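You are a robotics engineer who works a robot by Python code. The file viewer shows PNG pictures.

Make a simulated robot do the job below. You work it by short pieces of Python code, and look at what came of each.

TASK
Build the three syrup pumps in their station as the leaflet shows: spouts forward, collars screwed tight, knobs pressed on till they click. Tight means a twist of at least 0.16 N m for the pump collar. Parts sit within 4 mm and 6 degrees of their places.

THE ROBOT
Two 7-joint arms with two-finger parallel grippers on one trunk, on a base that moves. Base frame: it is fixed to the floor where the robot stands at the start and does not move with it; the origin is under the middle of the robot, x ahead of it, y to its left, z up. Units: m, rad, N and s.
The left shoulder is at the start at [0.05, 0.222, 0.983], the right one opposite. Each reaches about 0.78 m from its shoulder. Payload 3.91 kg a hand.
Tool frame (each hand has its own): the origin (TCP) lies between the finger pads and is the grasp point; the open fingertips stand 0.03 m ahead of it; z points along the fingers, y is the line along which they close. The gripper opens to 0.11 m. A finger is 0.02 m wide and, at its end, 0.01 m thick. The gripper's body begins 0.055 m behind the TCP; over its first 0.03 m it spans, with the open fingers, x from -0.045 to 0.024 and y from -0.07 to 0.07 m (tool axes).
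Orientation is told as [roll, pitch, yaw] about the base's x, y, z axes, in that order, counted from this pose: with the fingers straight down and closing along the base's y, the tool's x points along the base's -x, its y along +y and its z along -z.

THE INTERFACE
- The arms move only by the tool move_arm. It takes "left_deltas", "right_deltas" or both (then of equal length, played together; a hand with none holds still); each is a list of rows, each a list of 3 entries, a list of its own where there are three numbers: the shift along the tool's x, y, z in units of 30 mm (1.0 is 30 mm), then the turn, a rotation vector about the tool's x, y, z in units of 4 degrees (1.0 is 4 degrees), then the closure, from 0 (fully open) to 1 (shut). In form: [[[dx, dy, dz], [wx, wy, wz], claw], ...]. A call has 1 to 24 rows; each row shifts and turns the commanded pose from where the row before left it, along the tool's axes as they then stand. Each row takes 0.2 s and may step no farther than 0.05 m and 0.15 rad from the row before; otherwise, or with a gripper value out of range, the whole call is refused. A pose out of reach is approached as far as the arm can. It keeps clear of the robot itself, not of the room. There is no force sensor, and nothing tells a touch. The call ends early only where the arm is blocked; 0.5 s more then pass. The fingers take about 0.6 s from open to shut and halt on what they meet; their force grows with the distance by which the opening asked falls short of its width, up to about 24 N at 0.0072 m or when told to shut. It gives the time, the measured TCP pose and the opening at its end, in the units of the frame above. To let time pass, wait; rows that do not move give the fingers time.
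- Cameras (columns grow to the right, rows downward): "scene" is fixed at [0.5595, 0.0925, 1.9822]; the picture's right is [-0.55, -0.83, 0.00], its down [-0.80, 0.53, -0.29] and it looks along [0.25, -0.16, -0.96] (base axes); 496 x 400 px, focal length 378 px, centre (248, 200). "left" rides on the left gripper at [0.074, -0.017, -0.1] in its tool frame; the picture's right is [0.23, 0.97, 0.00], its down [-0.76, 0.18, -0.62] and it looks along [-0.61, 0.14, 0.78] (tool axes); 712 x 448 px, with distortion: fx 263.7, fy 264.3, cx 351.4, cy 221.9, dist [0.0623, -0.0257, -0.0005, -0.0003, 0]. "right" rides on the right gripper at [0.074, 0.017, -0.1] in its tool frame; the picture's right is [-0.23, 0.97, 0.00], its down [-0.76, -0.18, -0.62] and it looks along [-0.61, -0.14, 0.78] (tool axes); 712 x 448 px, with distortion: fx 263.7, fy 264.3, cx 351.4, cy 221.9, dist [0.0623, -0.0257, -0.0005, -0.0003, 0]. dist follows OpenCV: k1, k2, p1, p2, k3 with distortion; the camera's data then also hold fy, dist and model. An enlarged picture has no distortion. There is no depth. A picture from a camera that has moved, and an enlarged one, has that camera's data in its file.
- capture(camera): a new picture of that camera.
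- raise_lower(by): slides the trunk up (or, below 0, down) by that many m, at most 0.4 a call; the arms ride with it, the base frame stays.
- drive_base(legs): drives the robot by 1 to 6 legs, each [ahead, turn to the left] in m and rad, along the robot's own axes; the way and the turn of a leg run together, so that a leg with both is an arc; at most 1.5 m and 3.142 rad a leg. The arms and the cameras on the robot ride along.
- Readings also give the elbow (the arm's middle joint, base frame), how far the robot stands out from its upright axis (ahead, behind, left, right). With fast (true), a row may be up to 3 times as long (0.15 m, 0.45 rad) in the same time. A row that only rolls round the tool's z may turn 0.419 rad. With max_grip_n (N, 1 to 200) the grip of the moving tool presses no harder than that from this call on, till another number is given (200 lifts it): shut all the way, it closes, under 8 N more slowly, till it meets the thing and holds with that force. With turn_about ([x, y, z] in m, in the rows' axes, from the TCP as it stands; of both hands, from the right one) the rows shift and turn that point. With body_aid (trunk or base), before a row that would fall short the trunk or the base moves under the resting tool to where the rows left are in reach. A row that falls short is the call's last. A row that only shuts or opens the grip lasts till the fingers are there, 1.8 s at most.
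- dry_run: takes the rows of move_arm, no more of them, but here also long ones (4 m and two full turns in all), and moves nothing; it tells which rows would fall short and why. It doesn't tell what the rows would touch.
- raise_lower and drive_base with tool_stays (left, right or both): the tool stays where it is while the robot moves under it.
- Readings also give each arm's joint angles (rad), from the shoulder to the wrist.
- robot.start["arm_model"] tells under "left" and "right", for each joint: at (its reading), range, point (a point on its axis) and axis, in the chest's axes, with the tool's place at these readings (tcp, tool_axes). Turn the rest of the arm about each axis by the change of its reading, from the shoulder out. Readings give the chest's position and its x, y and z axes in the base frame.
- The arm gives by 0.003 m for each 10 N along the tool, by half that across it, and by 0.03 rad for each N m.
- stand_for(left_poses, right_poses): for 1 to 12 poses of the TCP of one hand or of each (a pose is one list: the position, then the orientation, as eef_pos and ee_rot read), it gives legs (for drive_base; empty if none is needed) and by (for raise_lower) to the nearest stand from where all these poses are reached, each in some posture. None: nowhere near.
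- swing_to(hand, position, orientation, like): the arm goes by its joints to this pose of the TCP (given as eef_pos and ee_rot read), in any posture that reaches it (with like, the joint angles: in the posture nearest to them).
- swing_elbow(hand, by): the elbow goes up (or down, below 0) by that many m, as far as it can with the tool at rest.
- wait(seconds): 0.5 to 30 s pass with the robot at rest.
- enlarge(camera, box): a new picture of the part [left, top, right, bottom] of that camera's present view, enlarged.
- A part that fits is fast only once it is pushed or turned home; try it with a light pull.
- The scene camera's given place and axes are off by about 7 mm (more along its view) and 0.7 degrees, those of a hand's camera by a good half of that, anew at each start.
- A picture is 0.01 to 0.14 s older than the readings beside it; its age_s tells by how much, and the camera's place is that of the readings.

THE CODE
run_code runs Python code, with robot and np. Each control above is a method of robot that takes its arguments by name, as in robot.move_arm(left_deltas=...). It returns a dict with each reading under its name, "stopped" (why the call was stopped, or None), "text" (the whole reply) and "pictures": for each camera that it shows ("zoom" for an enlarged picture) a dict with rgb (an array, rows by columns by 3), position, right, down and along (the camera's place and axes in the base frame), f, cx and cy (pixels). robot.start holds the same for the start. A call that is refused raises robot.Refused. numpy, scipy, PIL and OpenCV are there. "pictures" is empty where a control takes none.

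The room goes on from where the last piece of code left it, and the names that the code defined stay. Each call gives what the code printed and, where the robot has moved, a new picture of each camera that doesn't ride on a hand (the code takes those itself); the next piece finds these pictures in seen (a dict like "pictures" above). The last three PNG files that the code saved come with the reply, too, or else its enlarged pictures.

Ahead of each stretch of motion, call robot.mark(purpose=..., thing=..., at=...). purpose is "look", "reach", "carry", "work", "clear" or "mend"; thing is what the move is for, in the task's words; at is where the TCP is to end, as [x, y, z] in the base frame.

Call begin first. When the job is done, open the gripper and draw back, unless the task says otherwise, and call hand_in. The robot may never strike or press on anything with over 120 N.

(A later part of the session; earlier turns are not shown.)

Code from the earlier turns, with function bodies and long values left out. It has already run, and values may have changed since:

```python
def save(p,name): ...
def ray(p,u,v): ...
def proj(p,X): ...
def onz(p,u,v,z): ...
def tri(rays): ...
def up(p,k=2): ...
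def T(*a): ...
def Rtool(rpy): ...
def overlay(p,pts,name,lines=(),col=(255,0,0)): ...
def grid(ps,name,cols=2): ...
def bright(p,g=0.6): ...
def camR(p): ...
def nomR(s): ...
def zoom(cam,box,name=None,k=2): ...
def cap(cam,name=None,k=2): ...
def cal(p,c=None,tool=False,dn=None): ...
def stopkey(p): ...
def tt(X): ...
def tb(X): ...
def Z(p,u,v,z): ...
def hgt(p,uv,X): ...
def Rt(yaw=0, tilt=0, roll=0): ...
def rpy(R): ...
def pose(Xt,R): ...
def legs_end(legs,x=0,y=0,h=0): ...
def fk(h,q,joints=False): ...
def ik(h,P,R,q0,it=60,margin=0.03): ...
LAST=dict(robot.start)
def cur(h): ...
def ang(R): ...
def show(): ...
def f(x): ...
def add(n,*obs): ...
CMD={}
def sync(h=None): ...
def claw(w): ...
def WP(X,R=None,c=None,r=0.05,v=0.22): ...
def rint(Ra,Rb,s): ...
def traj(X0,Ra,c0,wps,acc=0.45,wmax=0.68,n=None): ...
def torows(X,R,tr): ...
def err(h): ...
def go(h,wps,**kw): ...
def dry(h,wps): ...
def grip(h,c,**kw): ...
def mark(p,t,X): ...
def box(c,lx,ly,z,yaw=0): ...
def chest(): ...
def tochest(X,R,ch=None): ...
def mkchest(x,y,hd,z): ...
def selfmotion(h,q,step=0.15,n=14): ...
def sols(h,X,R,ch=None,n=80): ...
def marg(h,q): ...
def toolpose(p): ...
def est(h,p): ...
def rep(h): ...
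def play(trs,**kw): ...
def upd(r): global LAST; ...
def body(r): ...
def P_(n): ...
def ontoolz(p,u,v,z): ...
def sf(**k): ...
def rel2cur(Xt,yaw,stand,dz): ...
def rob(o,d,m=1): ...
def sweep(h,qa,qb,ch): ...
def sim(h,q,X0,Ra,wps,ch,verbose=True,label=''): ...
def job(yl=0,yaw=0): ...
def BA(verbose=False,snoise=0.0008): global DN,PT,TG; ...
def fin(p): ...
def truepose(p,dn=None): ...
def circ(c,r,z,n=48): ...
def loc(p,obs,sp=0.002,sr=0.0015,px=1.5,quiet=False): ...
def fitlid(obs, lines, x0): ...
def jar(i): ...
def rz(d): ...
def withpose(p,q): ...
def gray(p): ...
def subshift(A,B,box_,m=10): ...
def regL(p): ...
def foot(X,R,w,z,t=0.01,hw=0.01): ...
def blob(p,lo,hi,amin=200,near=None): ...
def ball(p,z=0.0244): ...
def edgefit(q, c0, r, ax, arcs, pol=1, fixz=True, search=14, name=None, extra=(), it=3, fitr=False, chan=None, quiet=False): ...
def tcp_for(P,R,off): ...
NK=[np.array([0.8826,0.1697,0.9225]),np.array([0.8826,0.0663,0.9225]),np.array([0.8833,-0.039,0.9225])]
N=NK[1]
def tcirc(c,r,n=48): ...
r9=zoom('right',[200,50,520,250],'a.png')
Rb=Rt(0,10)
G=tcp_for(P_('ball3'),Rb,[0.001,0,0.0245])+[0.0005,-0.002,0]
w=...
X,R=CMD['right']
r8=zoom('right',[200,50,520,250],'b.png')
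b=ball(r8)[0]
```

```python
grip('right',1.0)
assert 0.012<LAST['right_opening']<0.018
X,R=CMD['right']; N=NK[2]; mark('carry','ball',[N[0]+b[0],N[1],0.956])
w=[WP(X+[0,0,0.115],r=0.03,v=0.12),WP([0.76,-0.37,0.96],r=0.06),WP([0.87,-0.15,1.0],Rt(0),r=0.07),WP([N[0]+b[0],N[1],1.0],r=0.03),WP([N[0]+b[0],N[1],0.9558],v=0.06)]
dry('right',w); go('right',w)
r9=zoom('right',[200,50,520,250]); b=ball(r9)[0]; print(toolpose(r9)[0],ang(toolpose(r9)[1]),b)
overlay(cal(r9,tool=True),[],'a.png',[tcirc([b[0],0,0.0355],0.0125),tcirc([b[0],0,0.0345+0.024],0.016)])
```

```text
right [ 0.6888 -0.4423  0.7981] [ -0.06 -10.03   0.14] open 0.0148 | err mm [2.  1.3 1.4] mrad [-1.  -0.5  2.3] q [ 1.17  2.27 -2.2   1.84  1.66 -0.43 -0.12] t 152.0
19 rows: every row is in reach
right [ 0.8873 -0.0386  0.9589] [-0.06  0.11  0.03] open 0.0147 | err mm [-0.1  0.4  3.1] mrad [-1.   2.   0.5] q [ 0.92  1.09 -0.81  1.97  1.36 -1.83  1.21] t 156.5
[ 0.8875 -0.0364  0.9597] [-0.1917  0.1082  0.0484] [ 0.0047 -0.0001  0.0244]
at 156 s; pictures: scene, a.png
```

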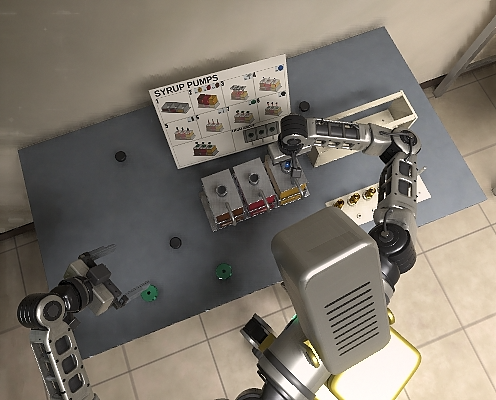

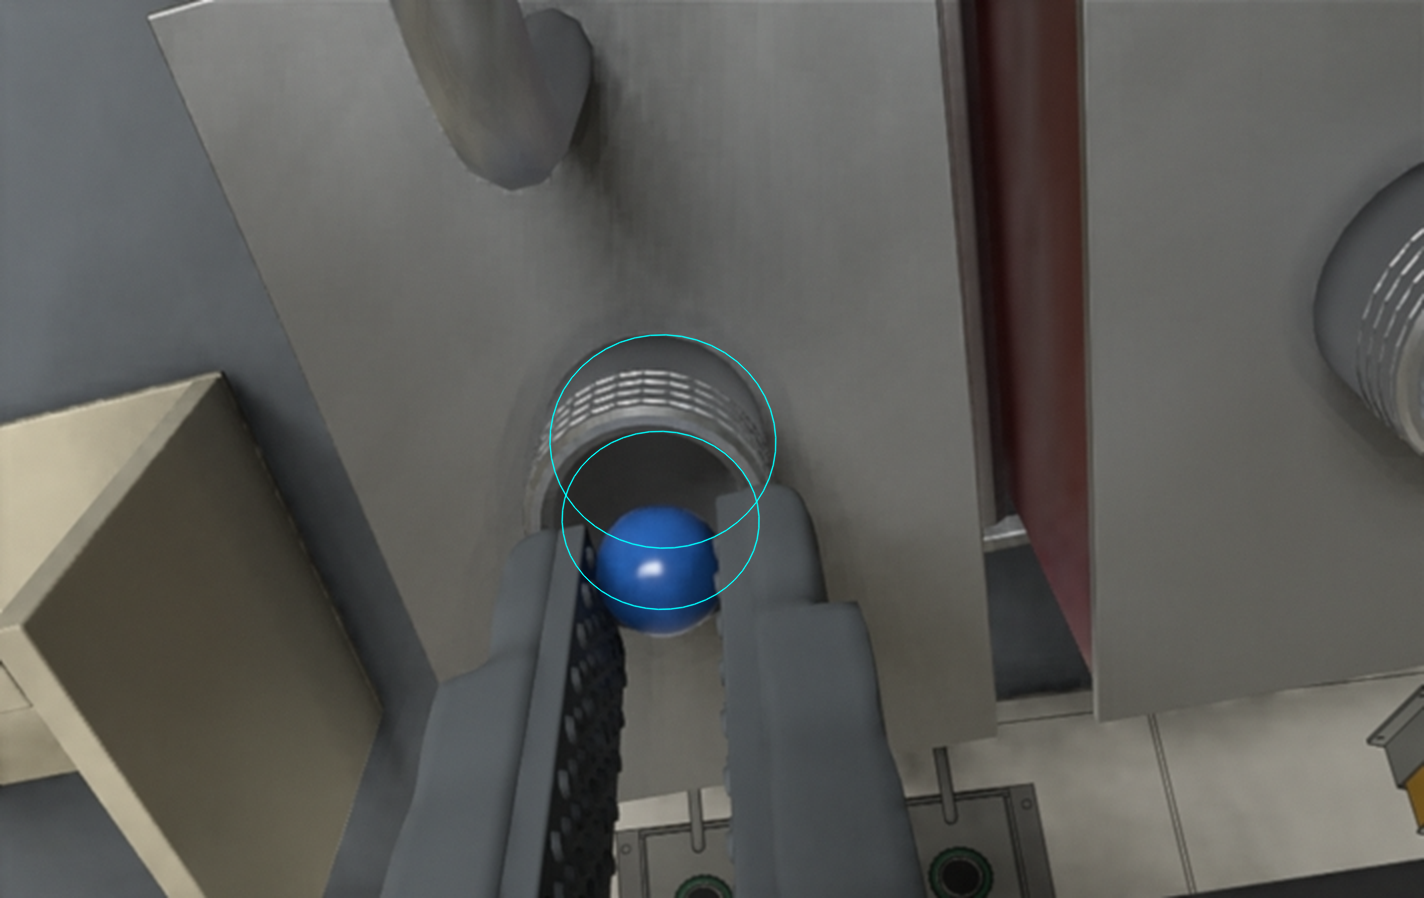

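```python
grip('right',claw(0.034))
r9=zoom('right',[200,50,520,250],'a.png')
upd(robot.swing_elbow(hand='right',by=0.08)); rep('right'); print(tt(LAST['right_elbow']))
X,R=CMD['right']; G=np.array([0.7378,-0.1735,0.834])
w=[WP([X[0],X[1],0.995],r=0.025,v=0.14),WP([0.84,-0.15,0.99],r=0.05),WP([G[0]+0.005,G[1],0.91],Rt(0),r=0.04),WP(G+[0,0,0.026],v=0.08)]
dry('right',w)
mark('reach','spring',G); go('right',w)
r8=zoom('right',[200,50,520,250],'b.png'); print(toolpose(r8)[0],ang(toolpose(r8)[1]))
```

```text
right [ 0.8874 -0.0386  0.9588] [-0.06  0.11  0.03] open 0.0339 | err mm [-0.   0.4  3. ] mrad [-1.   2.   0.5] q [ 0.92  1.08 -0.81  1.97  1.36 -1.83  1.21] t 157.1
right [ 0.8875 -0.0389  0.9589] [-0.06  0.   -0.03] open 0.0339 | err mm [0.  0.1 3.1] mrad [-1.   0.  -0.5] q [ 1.53  1.19 -1.57  1.97  1.54 -1.54  1.24] t 158.8
[ 0.7744 -0.3051  1.1609]
10 rows: every row is in reach
right [ 0.7382 -0.1729  0.8613] [-0.06  0.11  0.03] open 0.0339 | err mm [0.4 0.6 1.3] mrad [-1.   2.   0.5] q [ 1.37  1.84 -1.93  2.47  1.15 -1.2   1.16] t 161.7
[ 0.7384 -0.1718  0.8605] [-0.1155  0.1874  0.0163]
at 162 s; pictures: scene, a.png, b.png
```

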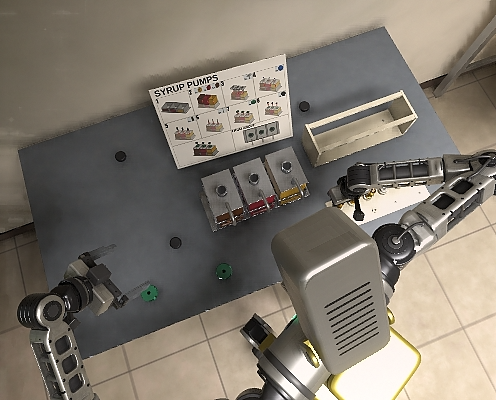

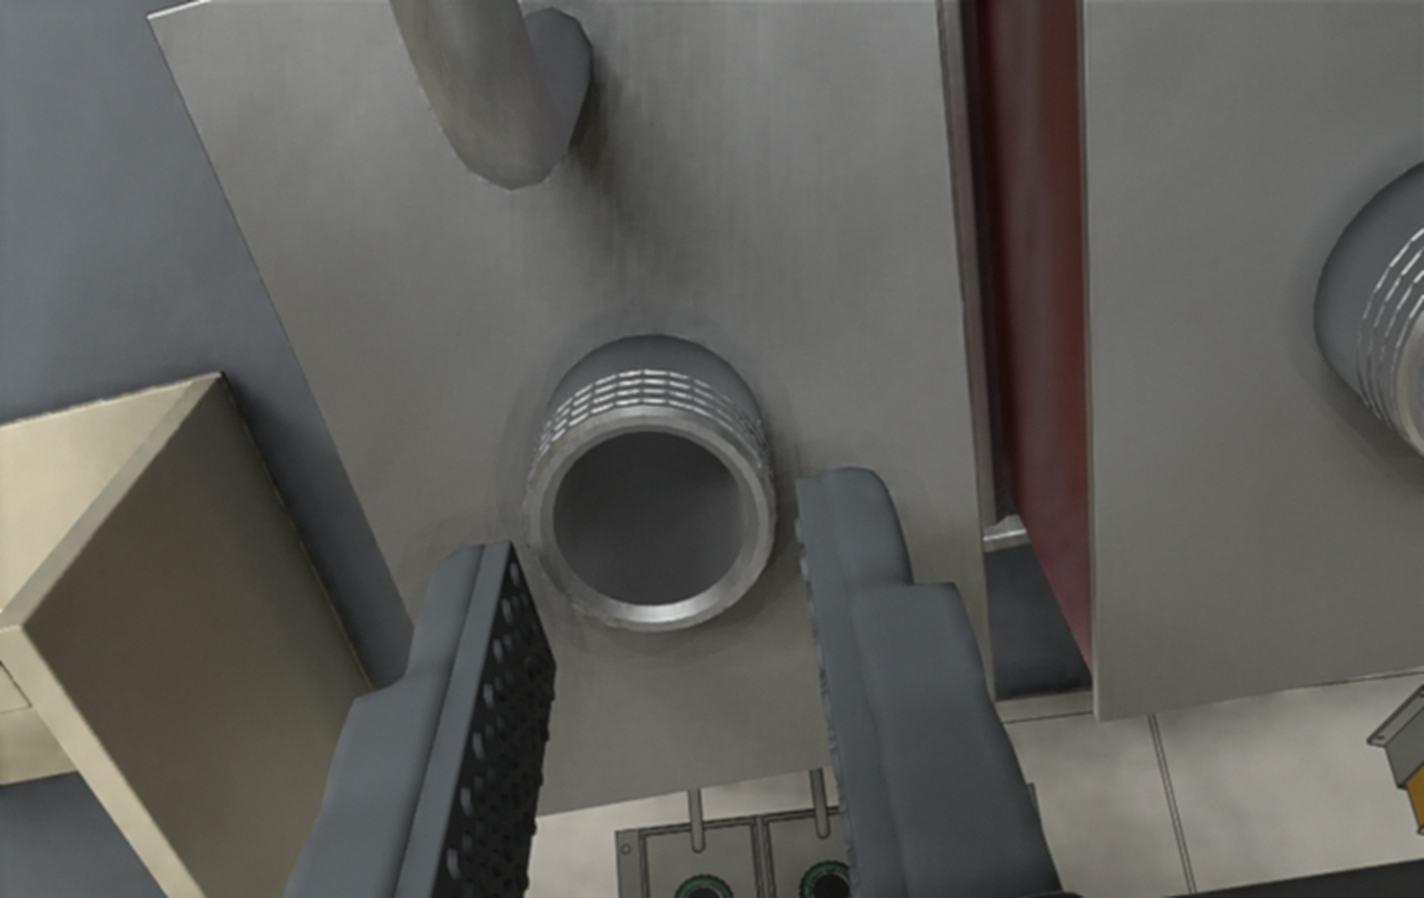

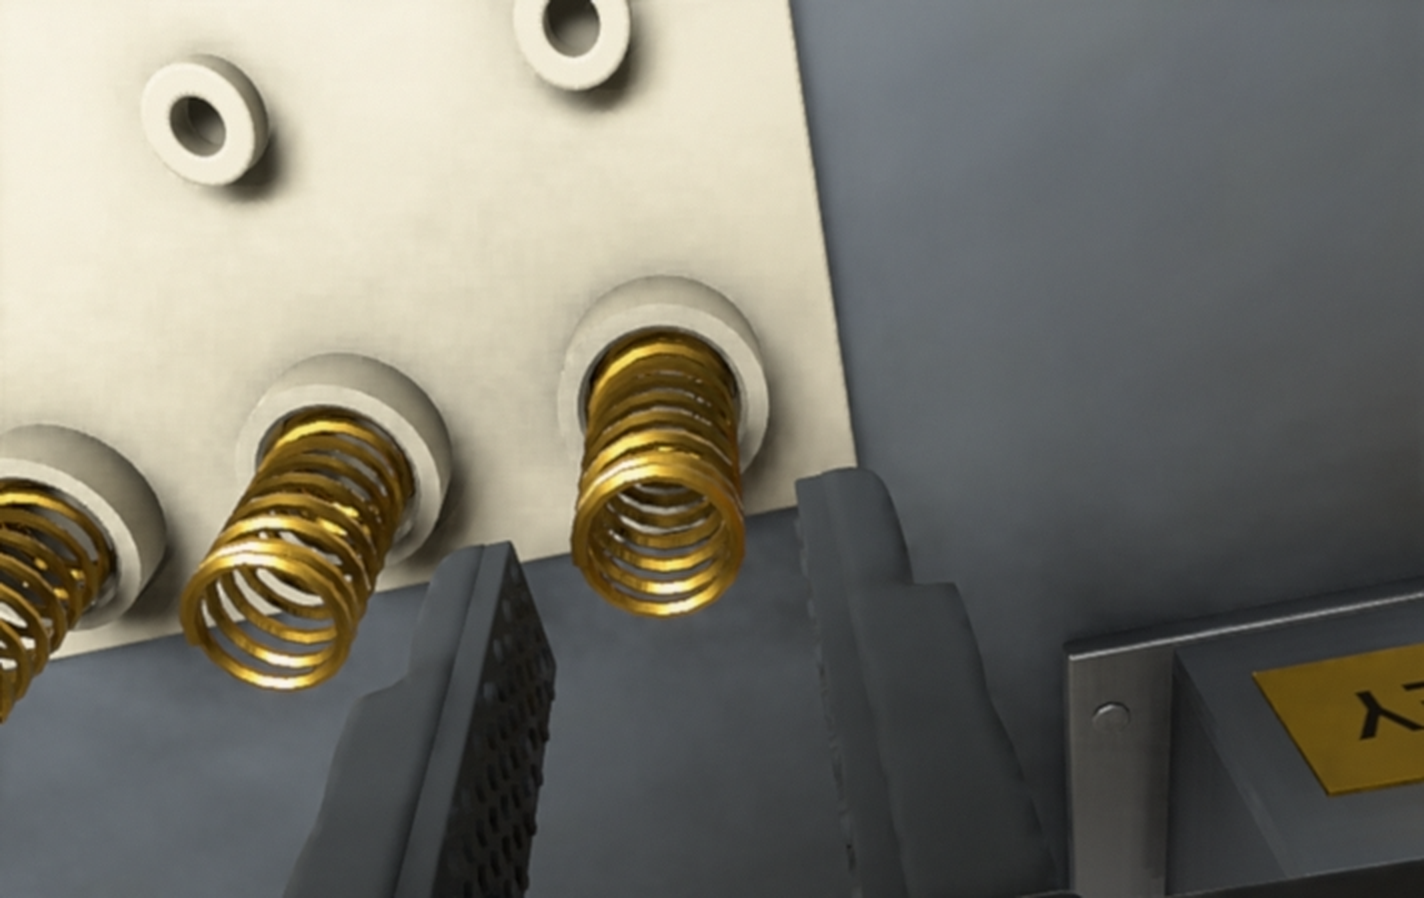

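```python
add('ring1',(r8,572,26)); add('ring2',(r8,197,126)); add('stFR',(r8,1068,656)); add('labH',(r8,1330,795)); add('spr1',(r8,656,544)); add('spr2',(r8,269,620))
BA(); Xt,Rr=truepose(r8); print(Xt,P_('spr1'),P_('spr2'),P_('spr3'))
zt=Xt[2]-0.822; c=ontoolz(r8,656,544,zt); print('top in tool',c,'dia',np.linalg.norm(ontoolz(r8,572,544,zt)-ontoolz(r8,745,544,zt)))
X,R=CMD['right']; d=tt(Rr@(c-[0,0,0.012])); print(d)
go('right',[WP(X+d,v=0.05)])
r8=zoom('right',[200,50,520,250],'b.png'); print(toolpose(r8)[0],ang(toolpose(r8)[1]))
```

```text
rms 0.7153032099146094 [('neck1', 'scene'), ('b3BR', 'right'), ('j2FL', 'left'), ('spout1', 'right')]
scene [  0.87   7.18  -1.96  -6.14 -16.45  -4.56] sd [1.6 2.3 1.2 1.9 1.3 0.8]
left [ 0.55 -3.16 -1.14 -0.26  0.88  6.4 ] sd [0.1 0.3 0.5 0.8 0.7 0.7]
right [  1.68   0.18  -2.28 -11.73  -4.28  -2.59] sd [0.1 0.3 0.5 1.  0.8 0.7]
tool [ 0.0097  0.0558  0.0297  0.0229  0.0253 -0.0638  0.0462]
[ 0.738  -0.1716  0.8614] [ 0.7379 -0.1734  0.8217] [ 0.7373 -0.2287  0.822 ] [ 0.7376 -0.2845  0.8223]
top in tool [ 0.     -0.0017  0.0394] dia 0.02287168107588737
[-0.0001 -0.0018 -0.0274]
right [ 0.7381 -0.1749  0.8346] [-0.17  0.11 -0.03] open 0.0339 | err mm [0.4 0.4 2. ] mrad [-3.   2.  -0.5] q [ 1.32  1.78 -2.    2.42  1.07 -1.11  1.2 ] t 162.6
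[ 0.7377 -0.1742  0.8342] [-0.1751  0.1226 -0.0229]
at 163 s; pictures: scene, b.png
```

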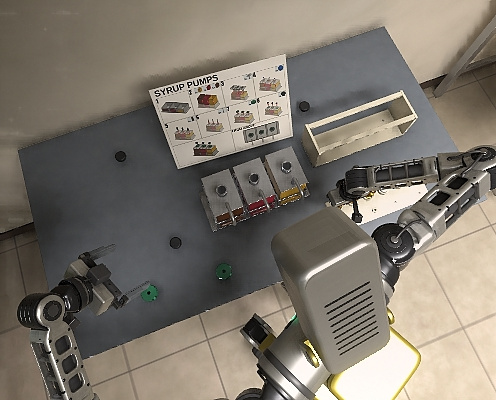

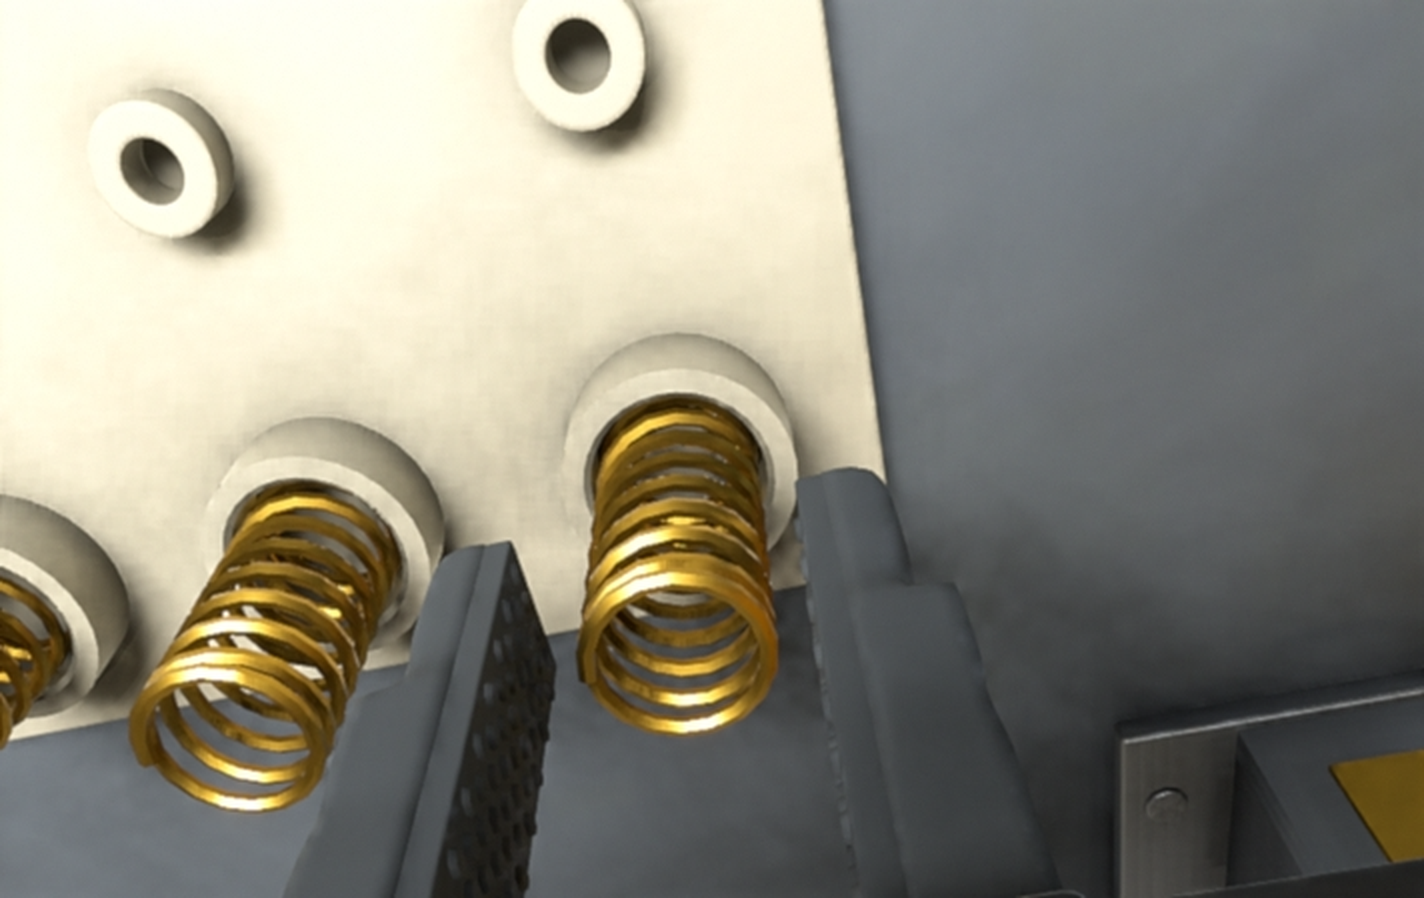

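```python
grip('right',1.0)
assert 0.018<LAST['right_opening']<0.026
X,R=CMD['right']; N=NK[0]; mark('carry','spring',[N[0],N[1],0.956])
w=[WP(X+[0,0,0.022],r=0.004,v=0.06),WP(X+[0.005,0,0.06],r=0.03,v=0.12),WP([0.84,-0.16,1.0],r=0.06),WP([0.89,-0.04,1.03],r=0.06),WP([N[0],N[1],1.03],r=0.022),WP([N[0],N[1],1.0],v=0.05)]
dry('right',w); go('right',w)
r9=zoom('right',[260,60,460,230],'a.png'); l9=zoom('left',[260,40,460,190]); l9b=zoom('left',[315,115,400,185],'b.png'); print(toolpose(r9)[0],ang(toolpose(r9)[1]))
```

```text
right [ 0.7381 -0.1747  0.8347] [-0.17  0.11  0.03] open 0.0228 | err mm [0.4 0.6 2.1] mrad [-3.   2.   0.5] q [ 1.32  1.78 -2.    2.42  1.07 -1.11  1.2 ] t 163.4
17 rows: every row is in reach
right [0.8837 0.1718 0.9996] [-0.06  0.   -0.03] open 0.0227 | err mm [ 1.1  2.1 -0.4] mrad [-1.   0.  -0.5] q [ 1.62  0.51 -1.54  1.53  1.61 -1.62  1.49] t 167.2
[0.8825 0.1708 1.0015] [-0.1662 -0.005   0.0555]
at 167 s; pictures: scene, a.png, b.png
```

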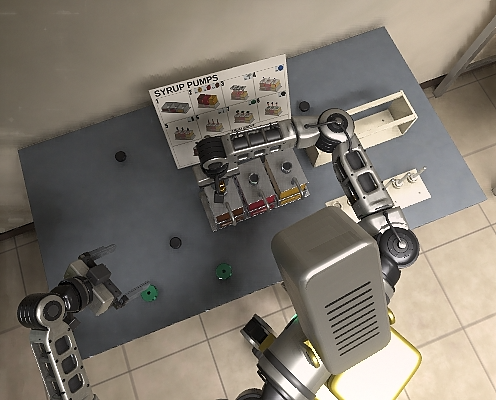

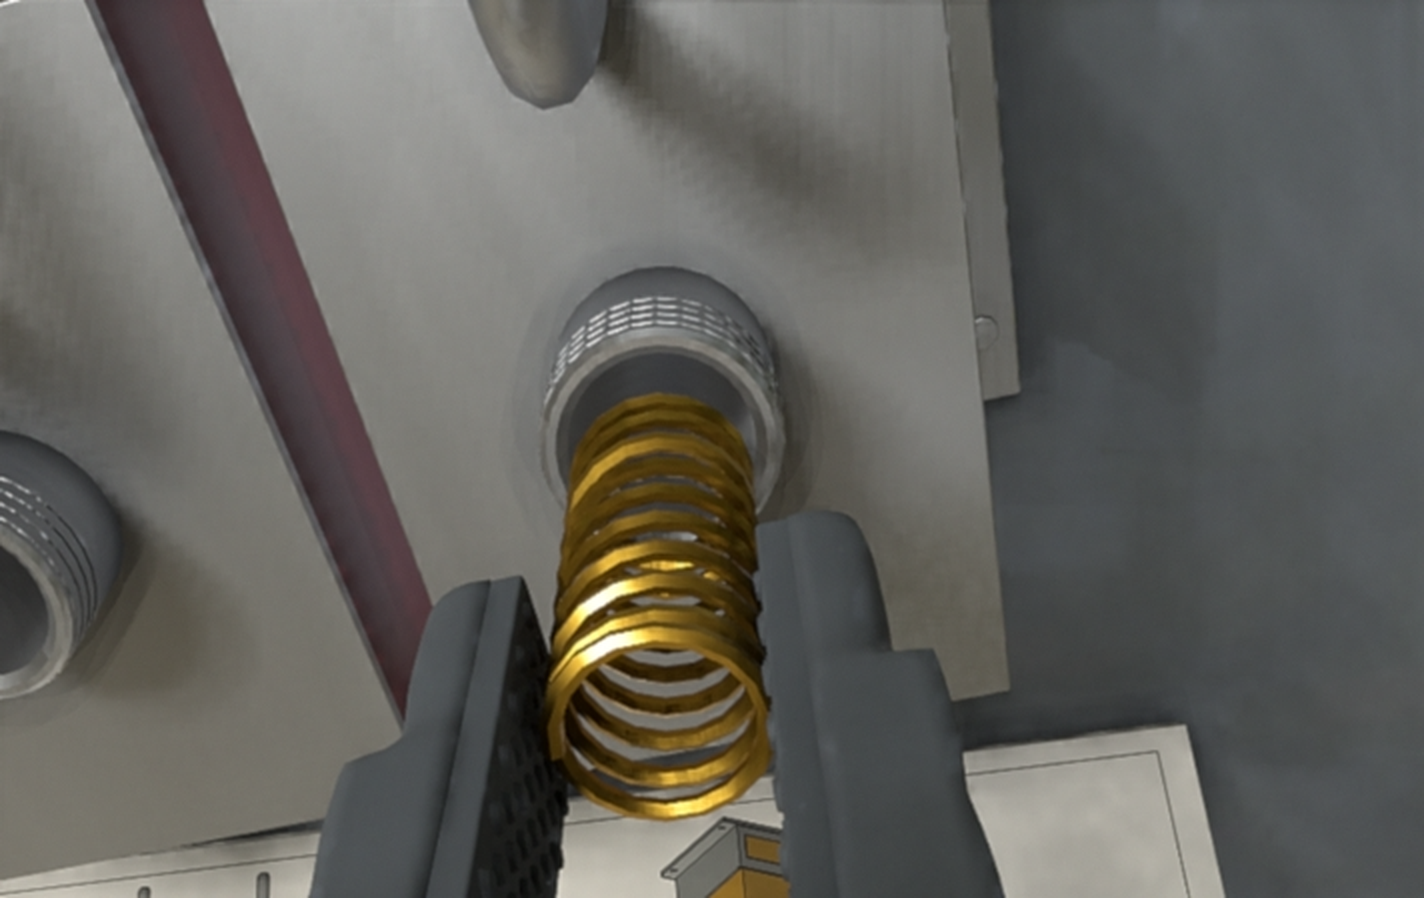

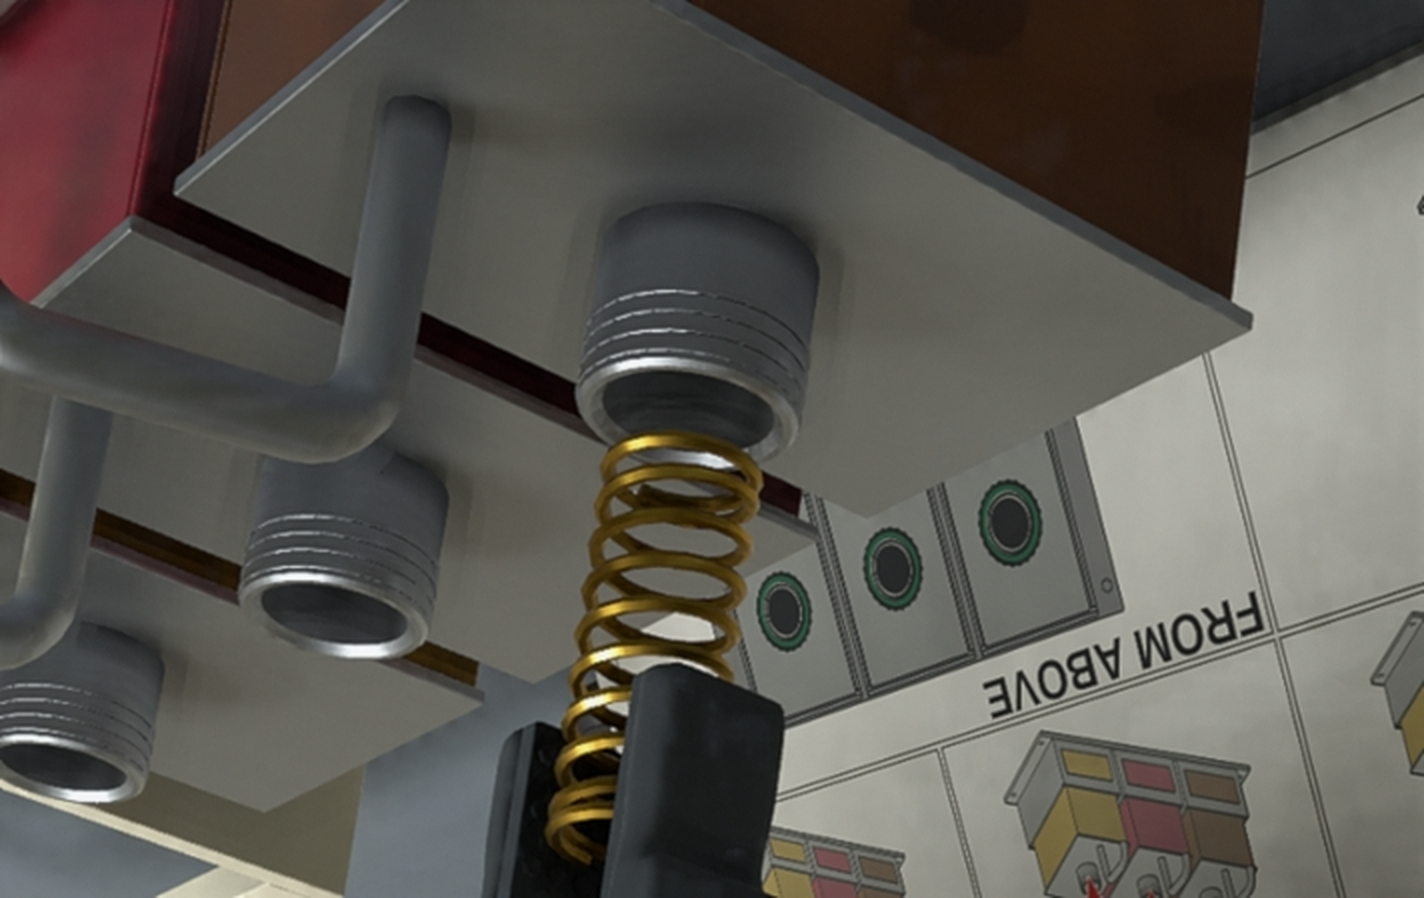

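```python
def pair(qr,ql,a,b):
    c,e=tri([ray(qr,*a),ray(ql,*b)]); return tt(c),np.round(np.array(e)*1000,1)
ql=withpose(l9b,regL(l9)); qr=cal(r9)
n,e1=pair(qr,ql,(662,444),(686,412)); s,e2=pair(qr,ql,(661,479),(682,468)); print(n,e1,s,e2,'need',(n-s)*1000)
Xt,Rr=toolpose(r9); print('neck in tool',Rr.T@tb(n-Xt),'spring end in tool',Rr.T@tb(s-Xt),'top',ontoolz(r9,660,729,0.0125))
overlay(qr,[],'a.png',[circ(n,0.0125,n[2]-0.001),circ(n,0.016,n[2]),circ(s,0.0115,s[2])]); overlay(ql,[],'b.png',[circ(n,0.0125,n[2]-0.001),circ(n,0.016,n[2]),circ(s,0.0115,s[2])])
```

```text
left shift px [ 0.02 -0.1   0.99]
[0.8825 0.1704 0.9228] [0.2 0.2] [0.8835 0.1701 0.9312] [0.3 0.3] need [-1.0107  0.3238 -8.3135]
neck in tool [ 0.     -0.0001  0.0786] spring end in tool [-0.001  -0.0005  0.0703] top [-0.0007  0.0001  0.0125]
at 167 s; pictures: a.png, b.png
```

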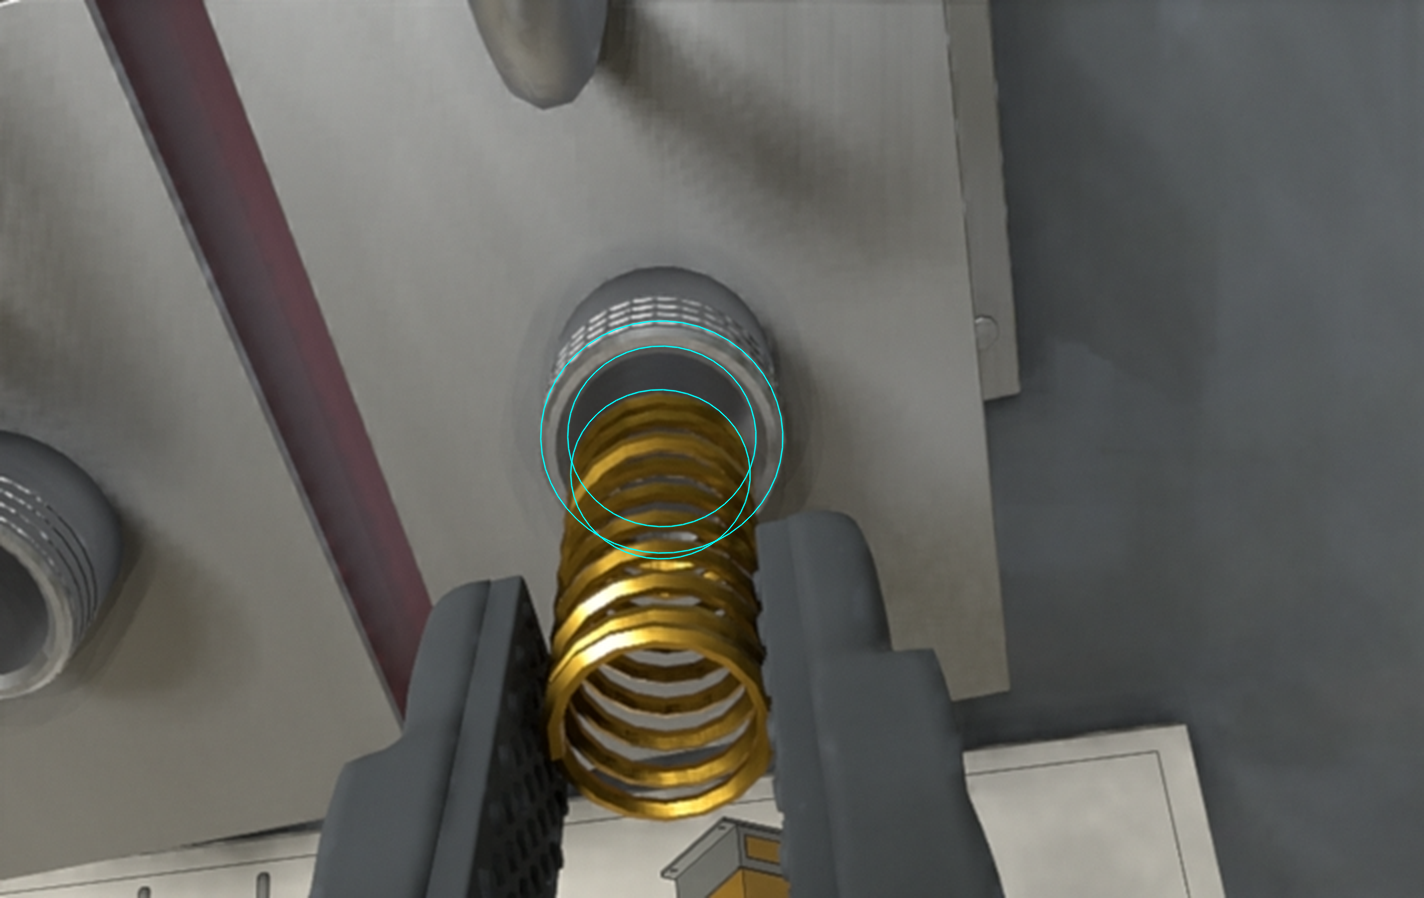

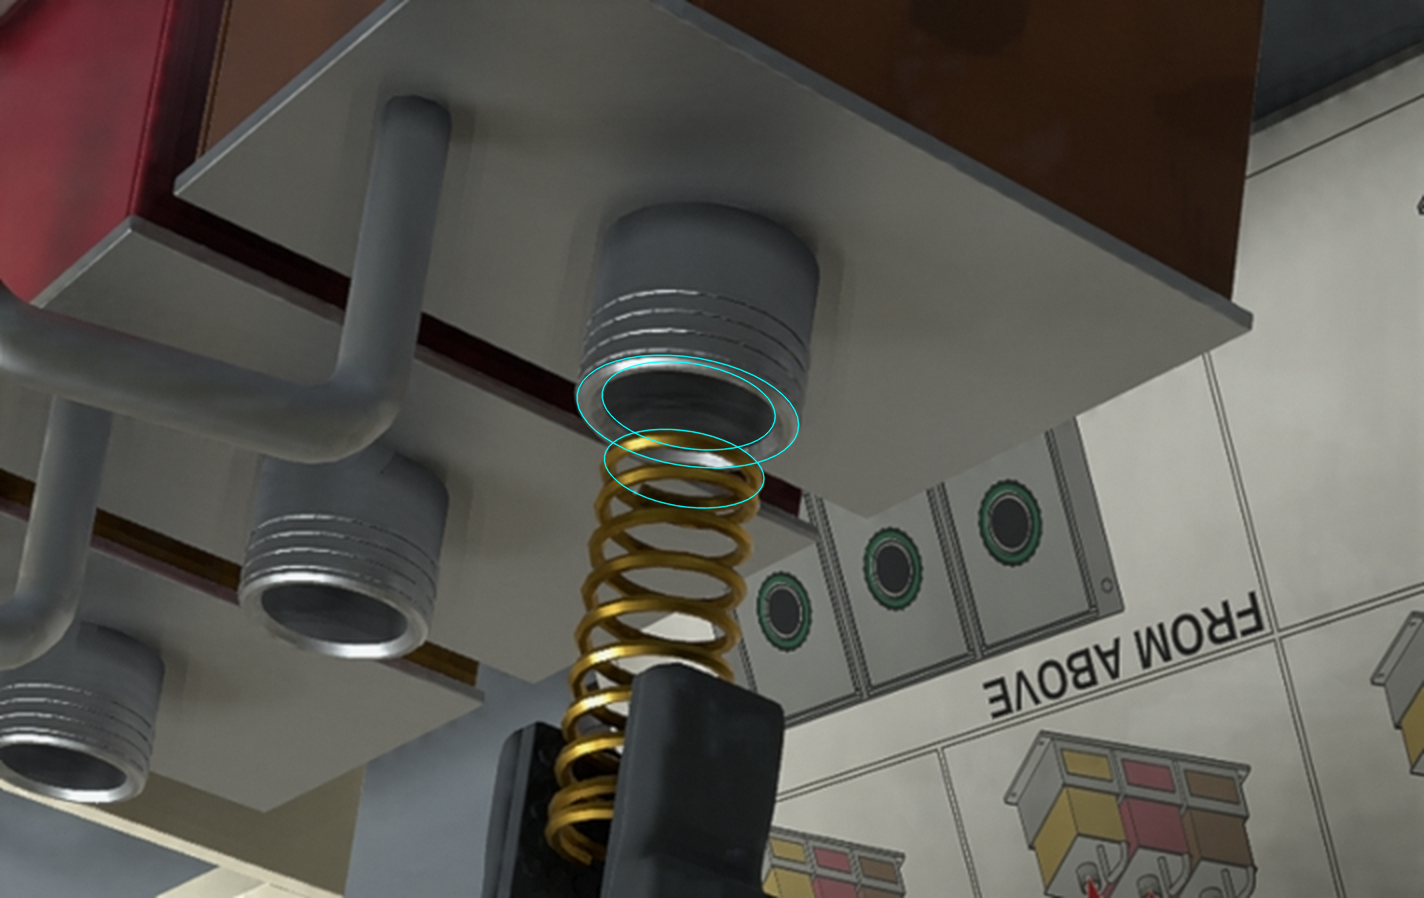

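```python
X,R=CMD['right']; d=np.array([-0.0006,0.0003,0])
go('right',[WP(X+d+[0,0,-0.004],r=0.001,v=0.025),WP(X+d+[0,0,-0.017],v=0.025)])
r9=zoom('right',[260,60,460,230],'a.png'); l9b=zoom('left',[315,115,400,185],'b.png')
```

```text
right [0.8818 0.1714 0.9836] [-0.06  0.11 -0.03] open 0.0227 | err mm [-0.2  1.4  0.6] mrad [-1.   2.  -0.5] q [ 1.59  0.51 -1.56  1.54  1.58 -1.6   1.49] t 168.5
at 168 s; pictures: scene, a.png, b.png
```

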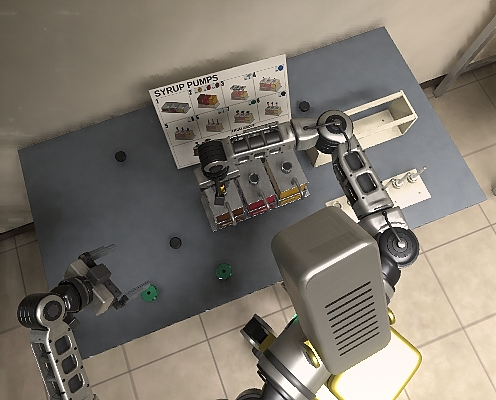

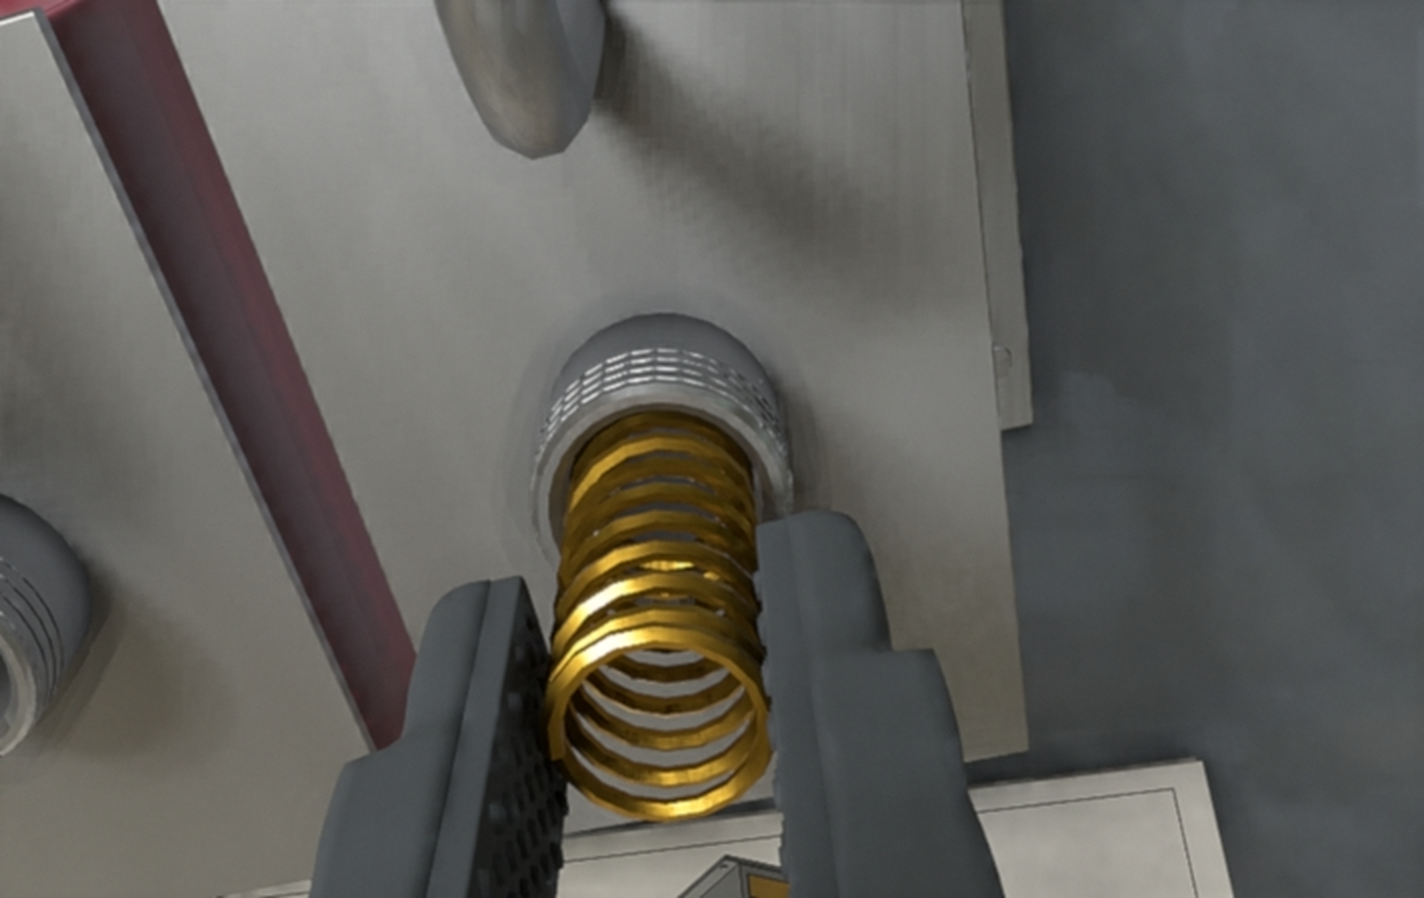

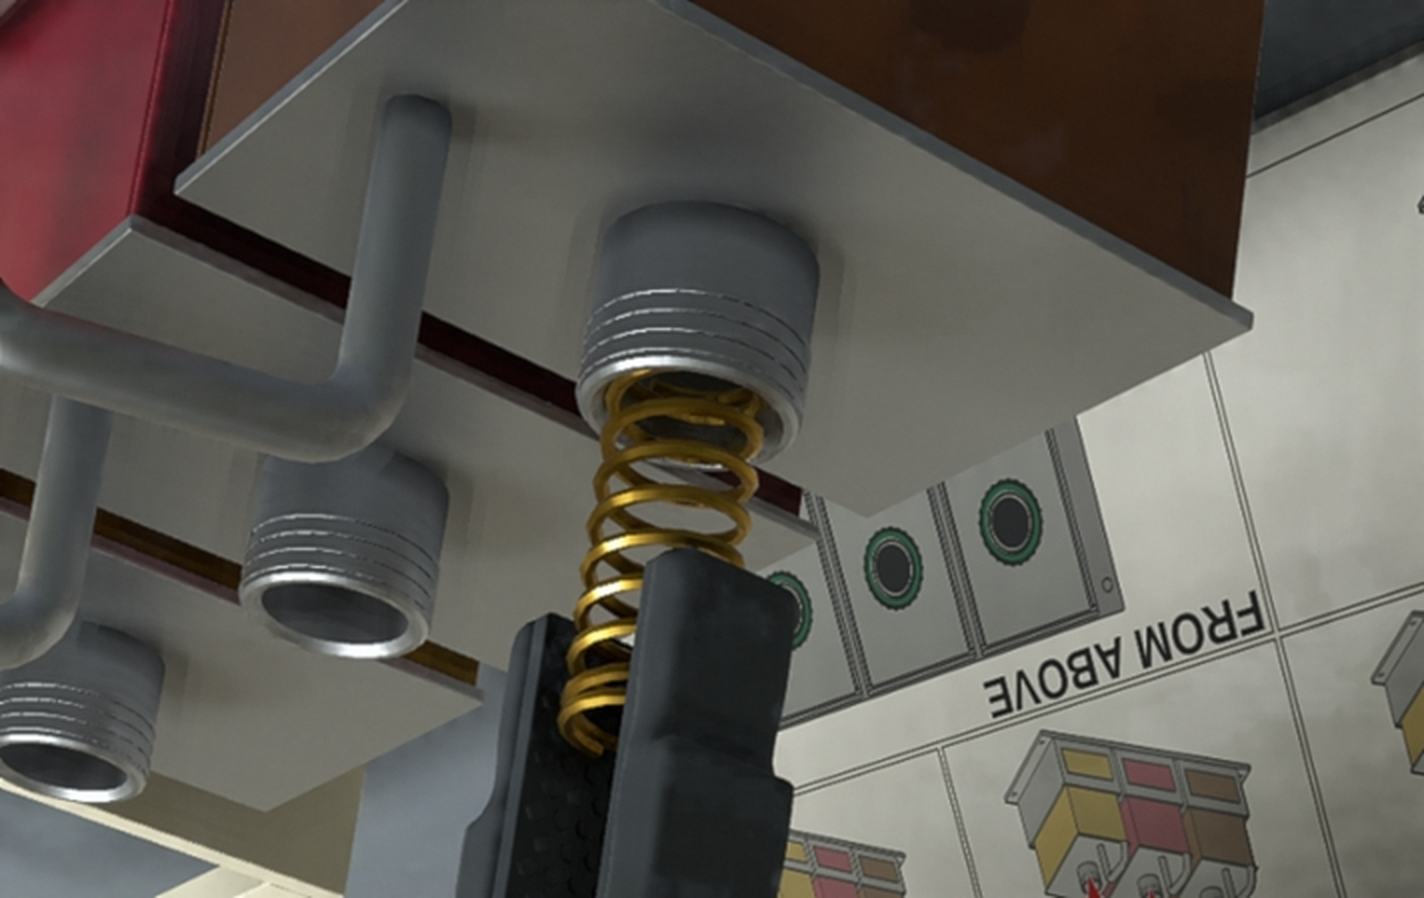

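```python
X,R=CMD['right']
go('right',[WP([X[0],X[1],0.9565],v=0.04)])
grip('right',claw(0.034))
r9=zoom('right',[260,60,460,230],'a.png'); l9b=zoom('left',[315,115,400,185],'b.png')
```

```text
right [0.8827 0.1715 0.9582] [-0.06  0.   -0.03] open 0.0227 | err mm [0.7 1.5 1.7] mrad [-1.   0.  -0.5] q [ 1.54  0.51 -1.57  1.54  1.54 -1.56  1.49] t 169.7
right [0.8826 0.1715 0.9579] [-0.06  0.    0.03] open 0.0336 | err mm [0.6 1.5 1.4] mrad [-1.  -0.   0.5] q [ 1.54  0.51 -1.57  1.54  1.54 -1.56  1.49] t 170.3
at 170 s; pictures: scene, a.png, b.png
```

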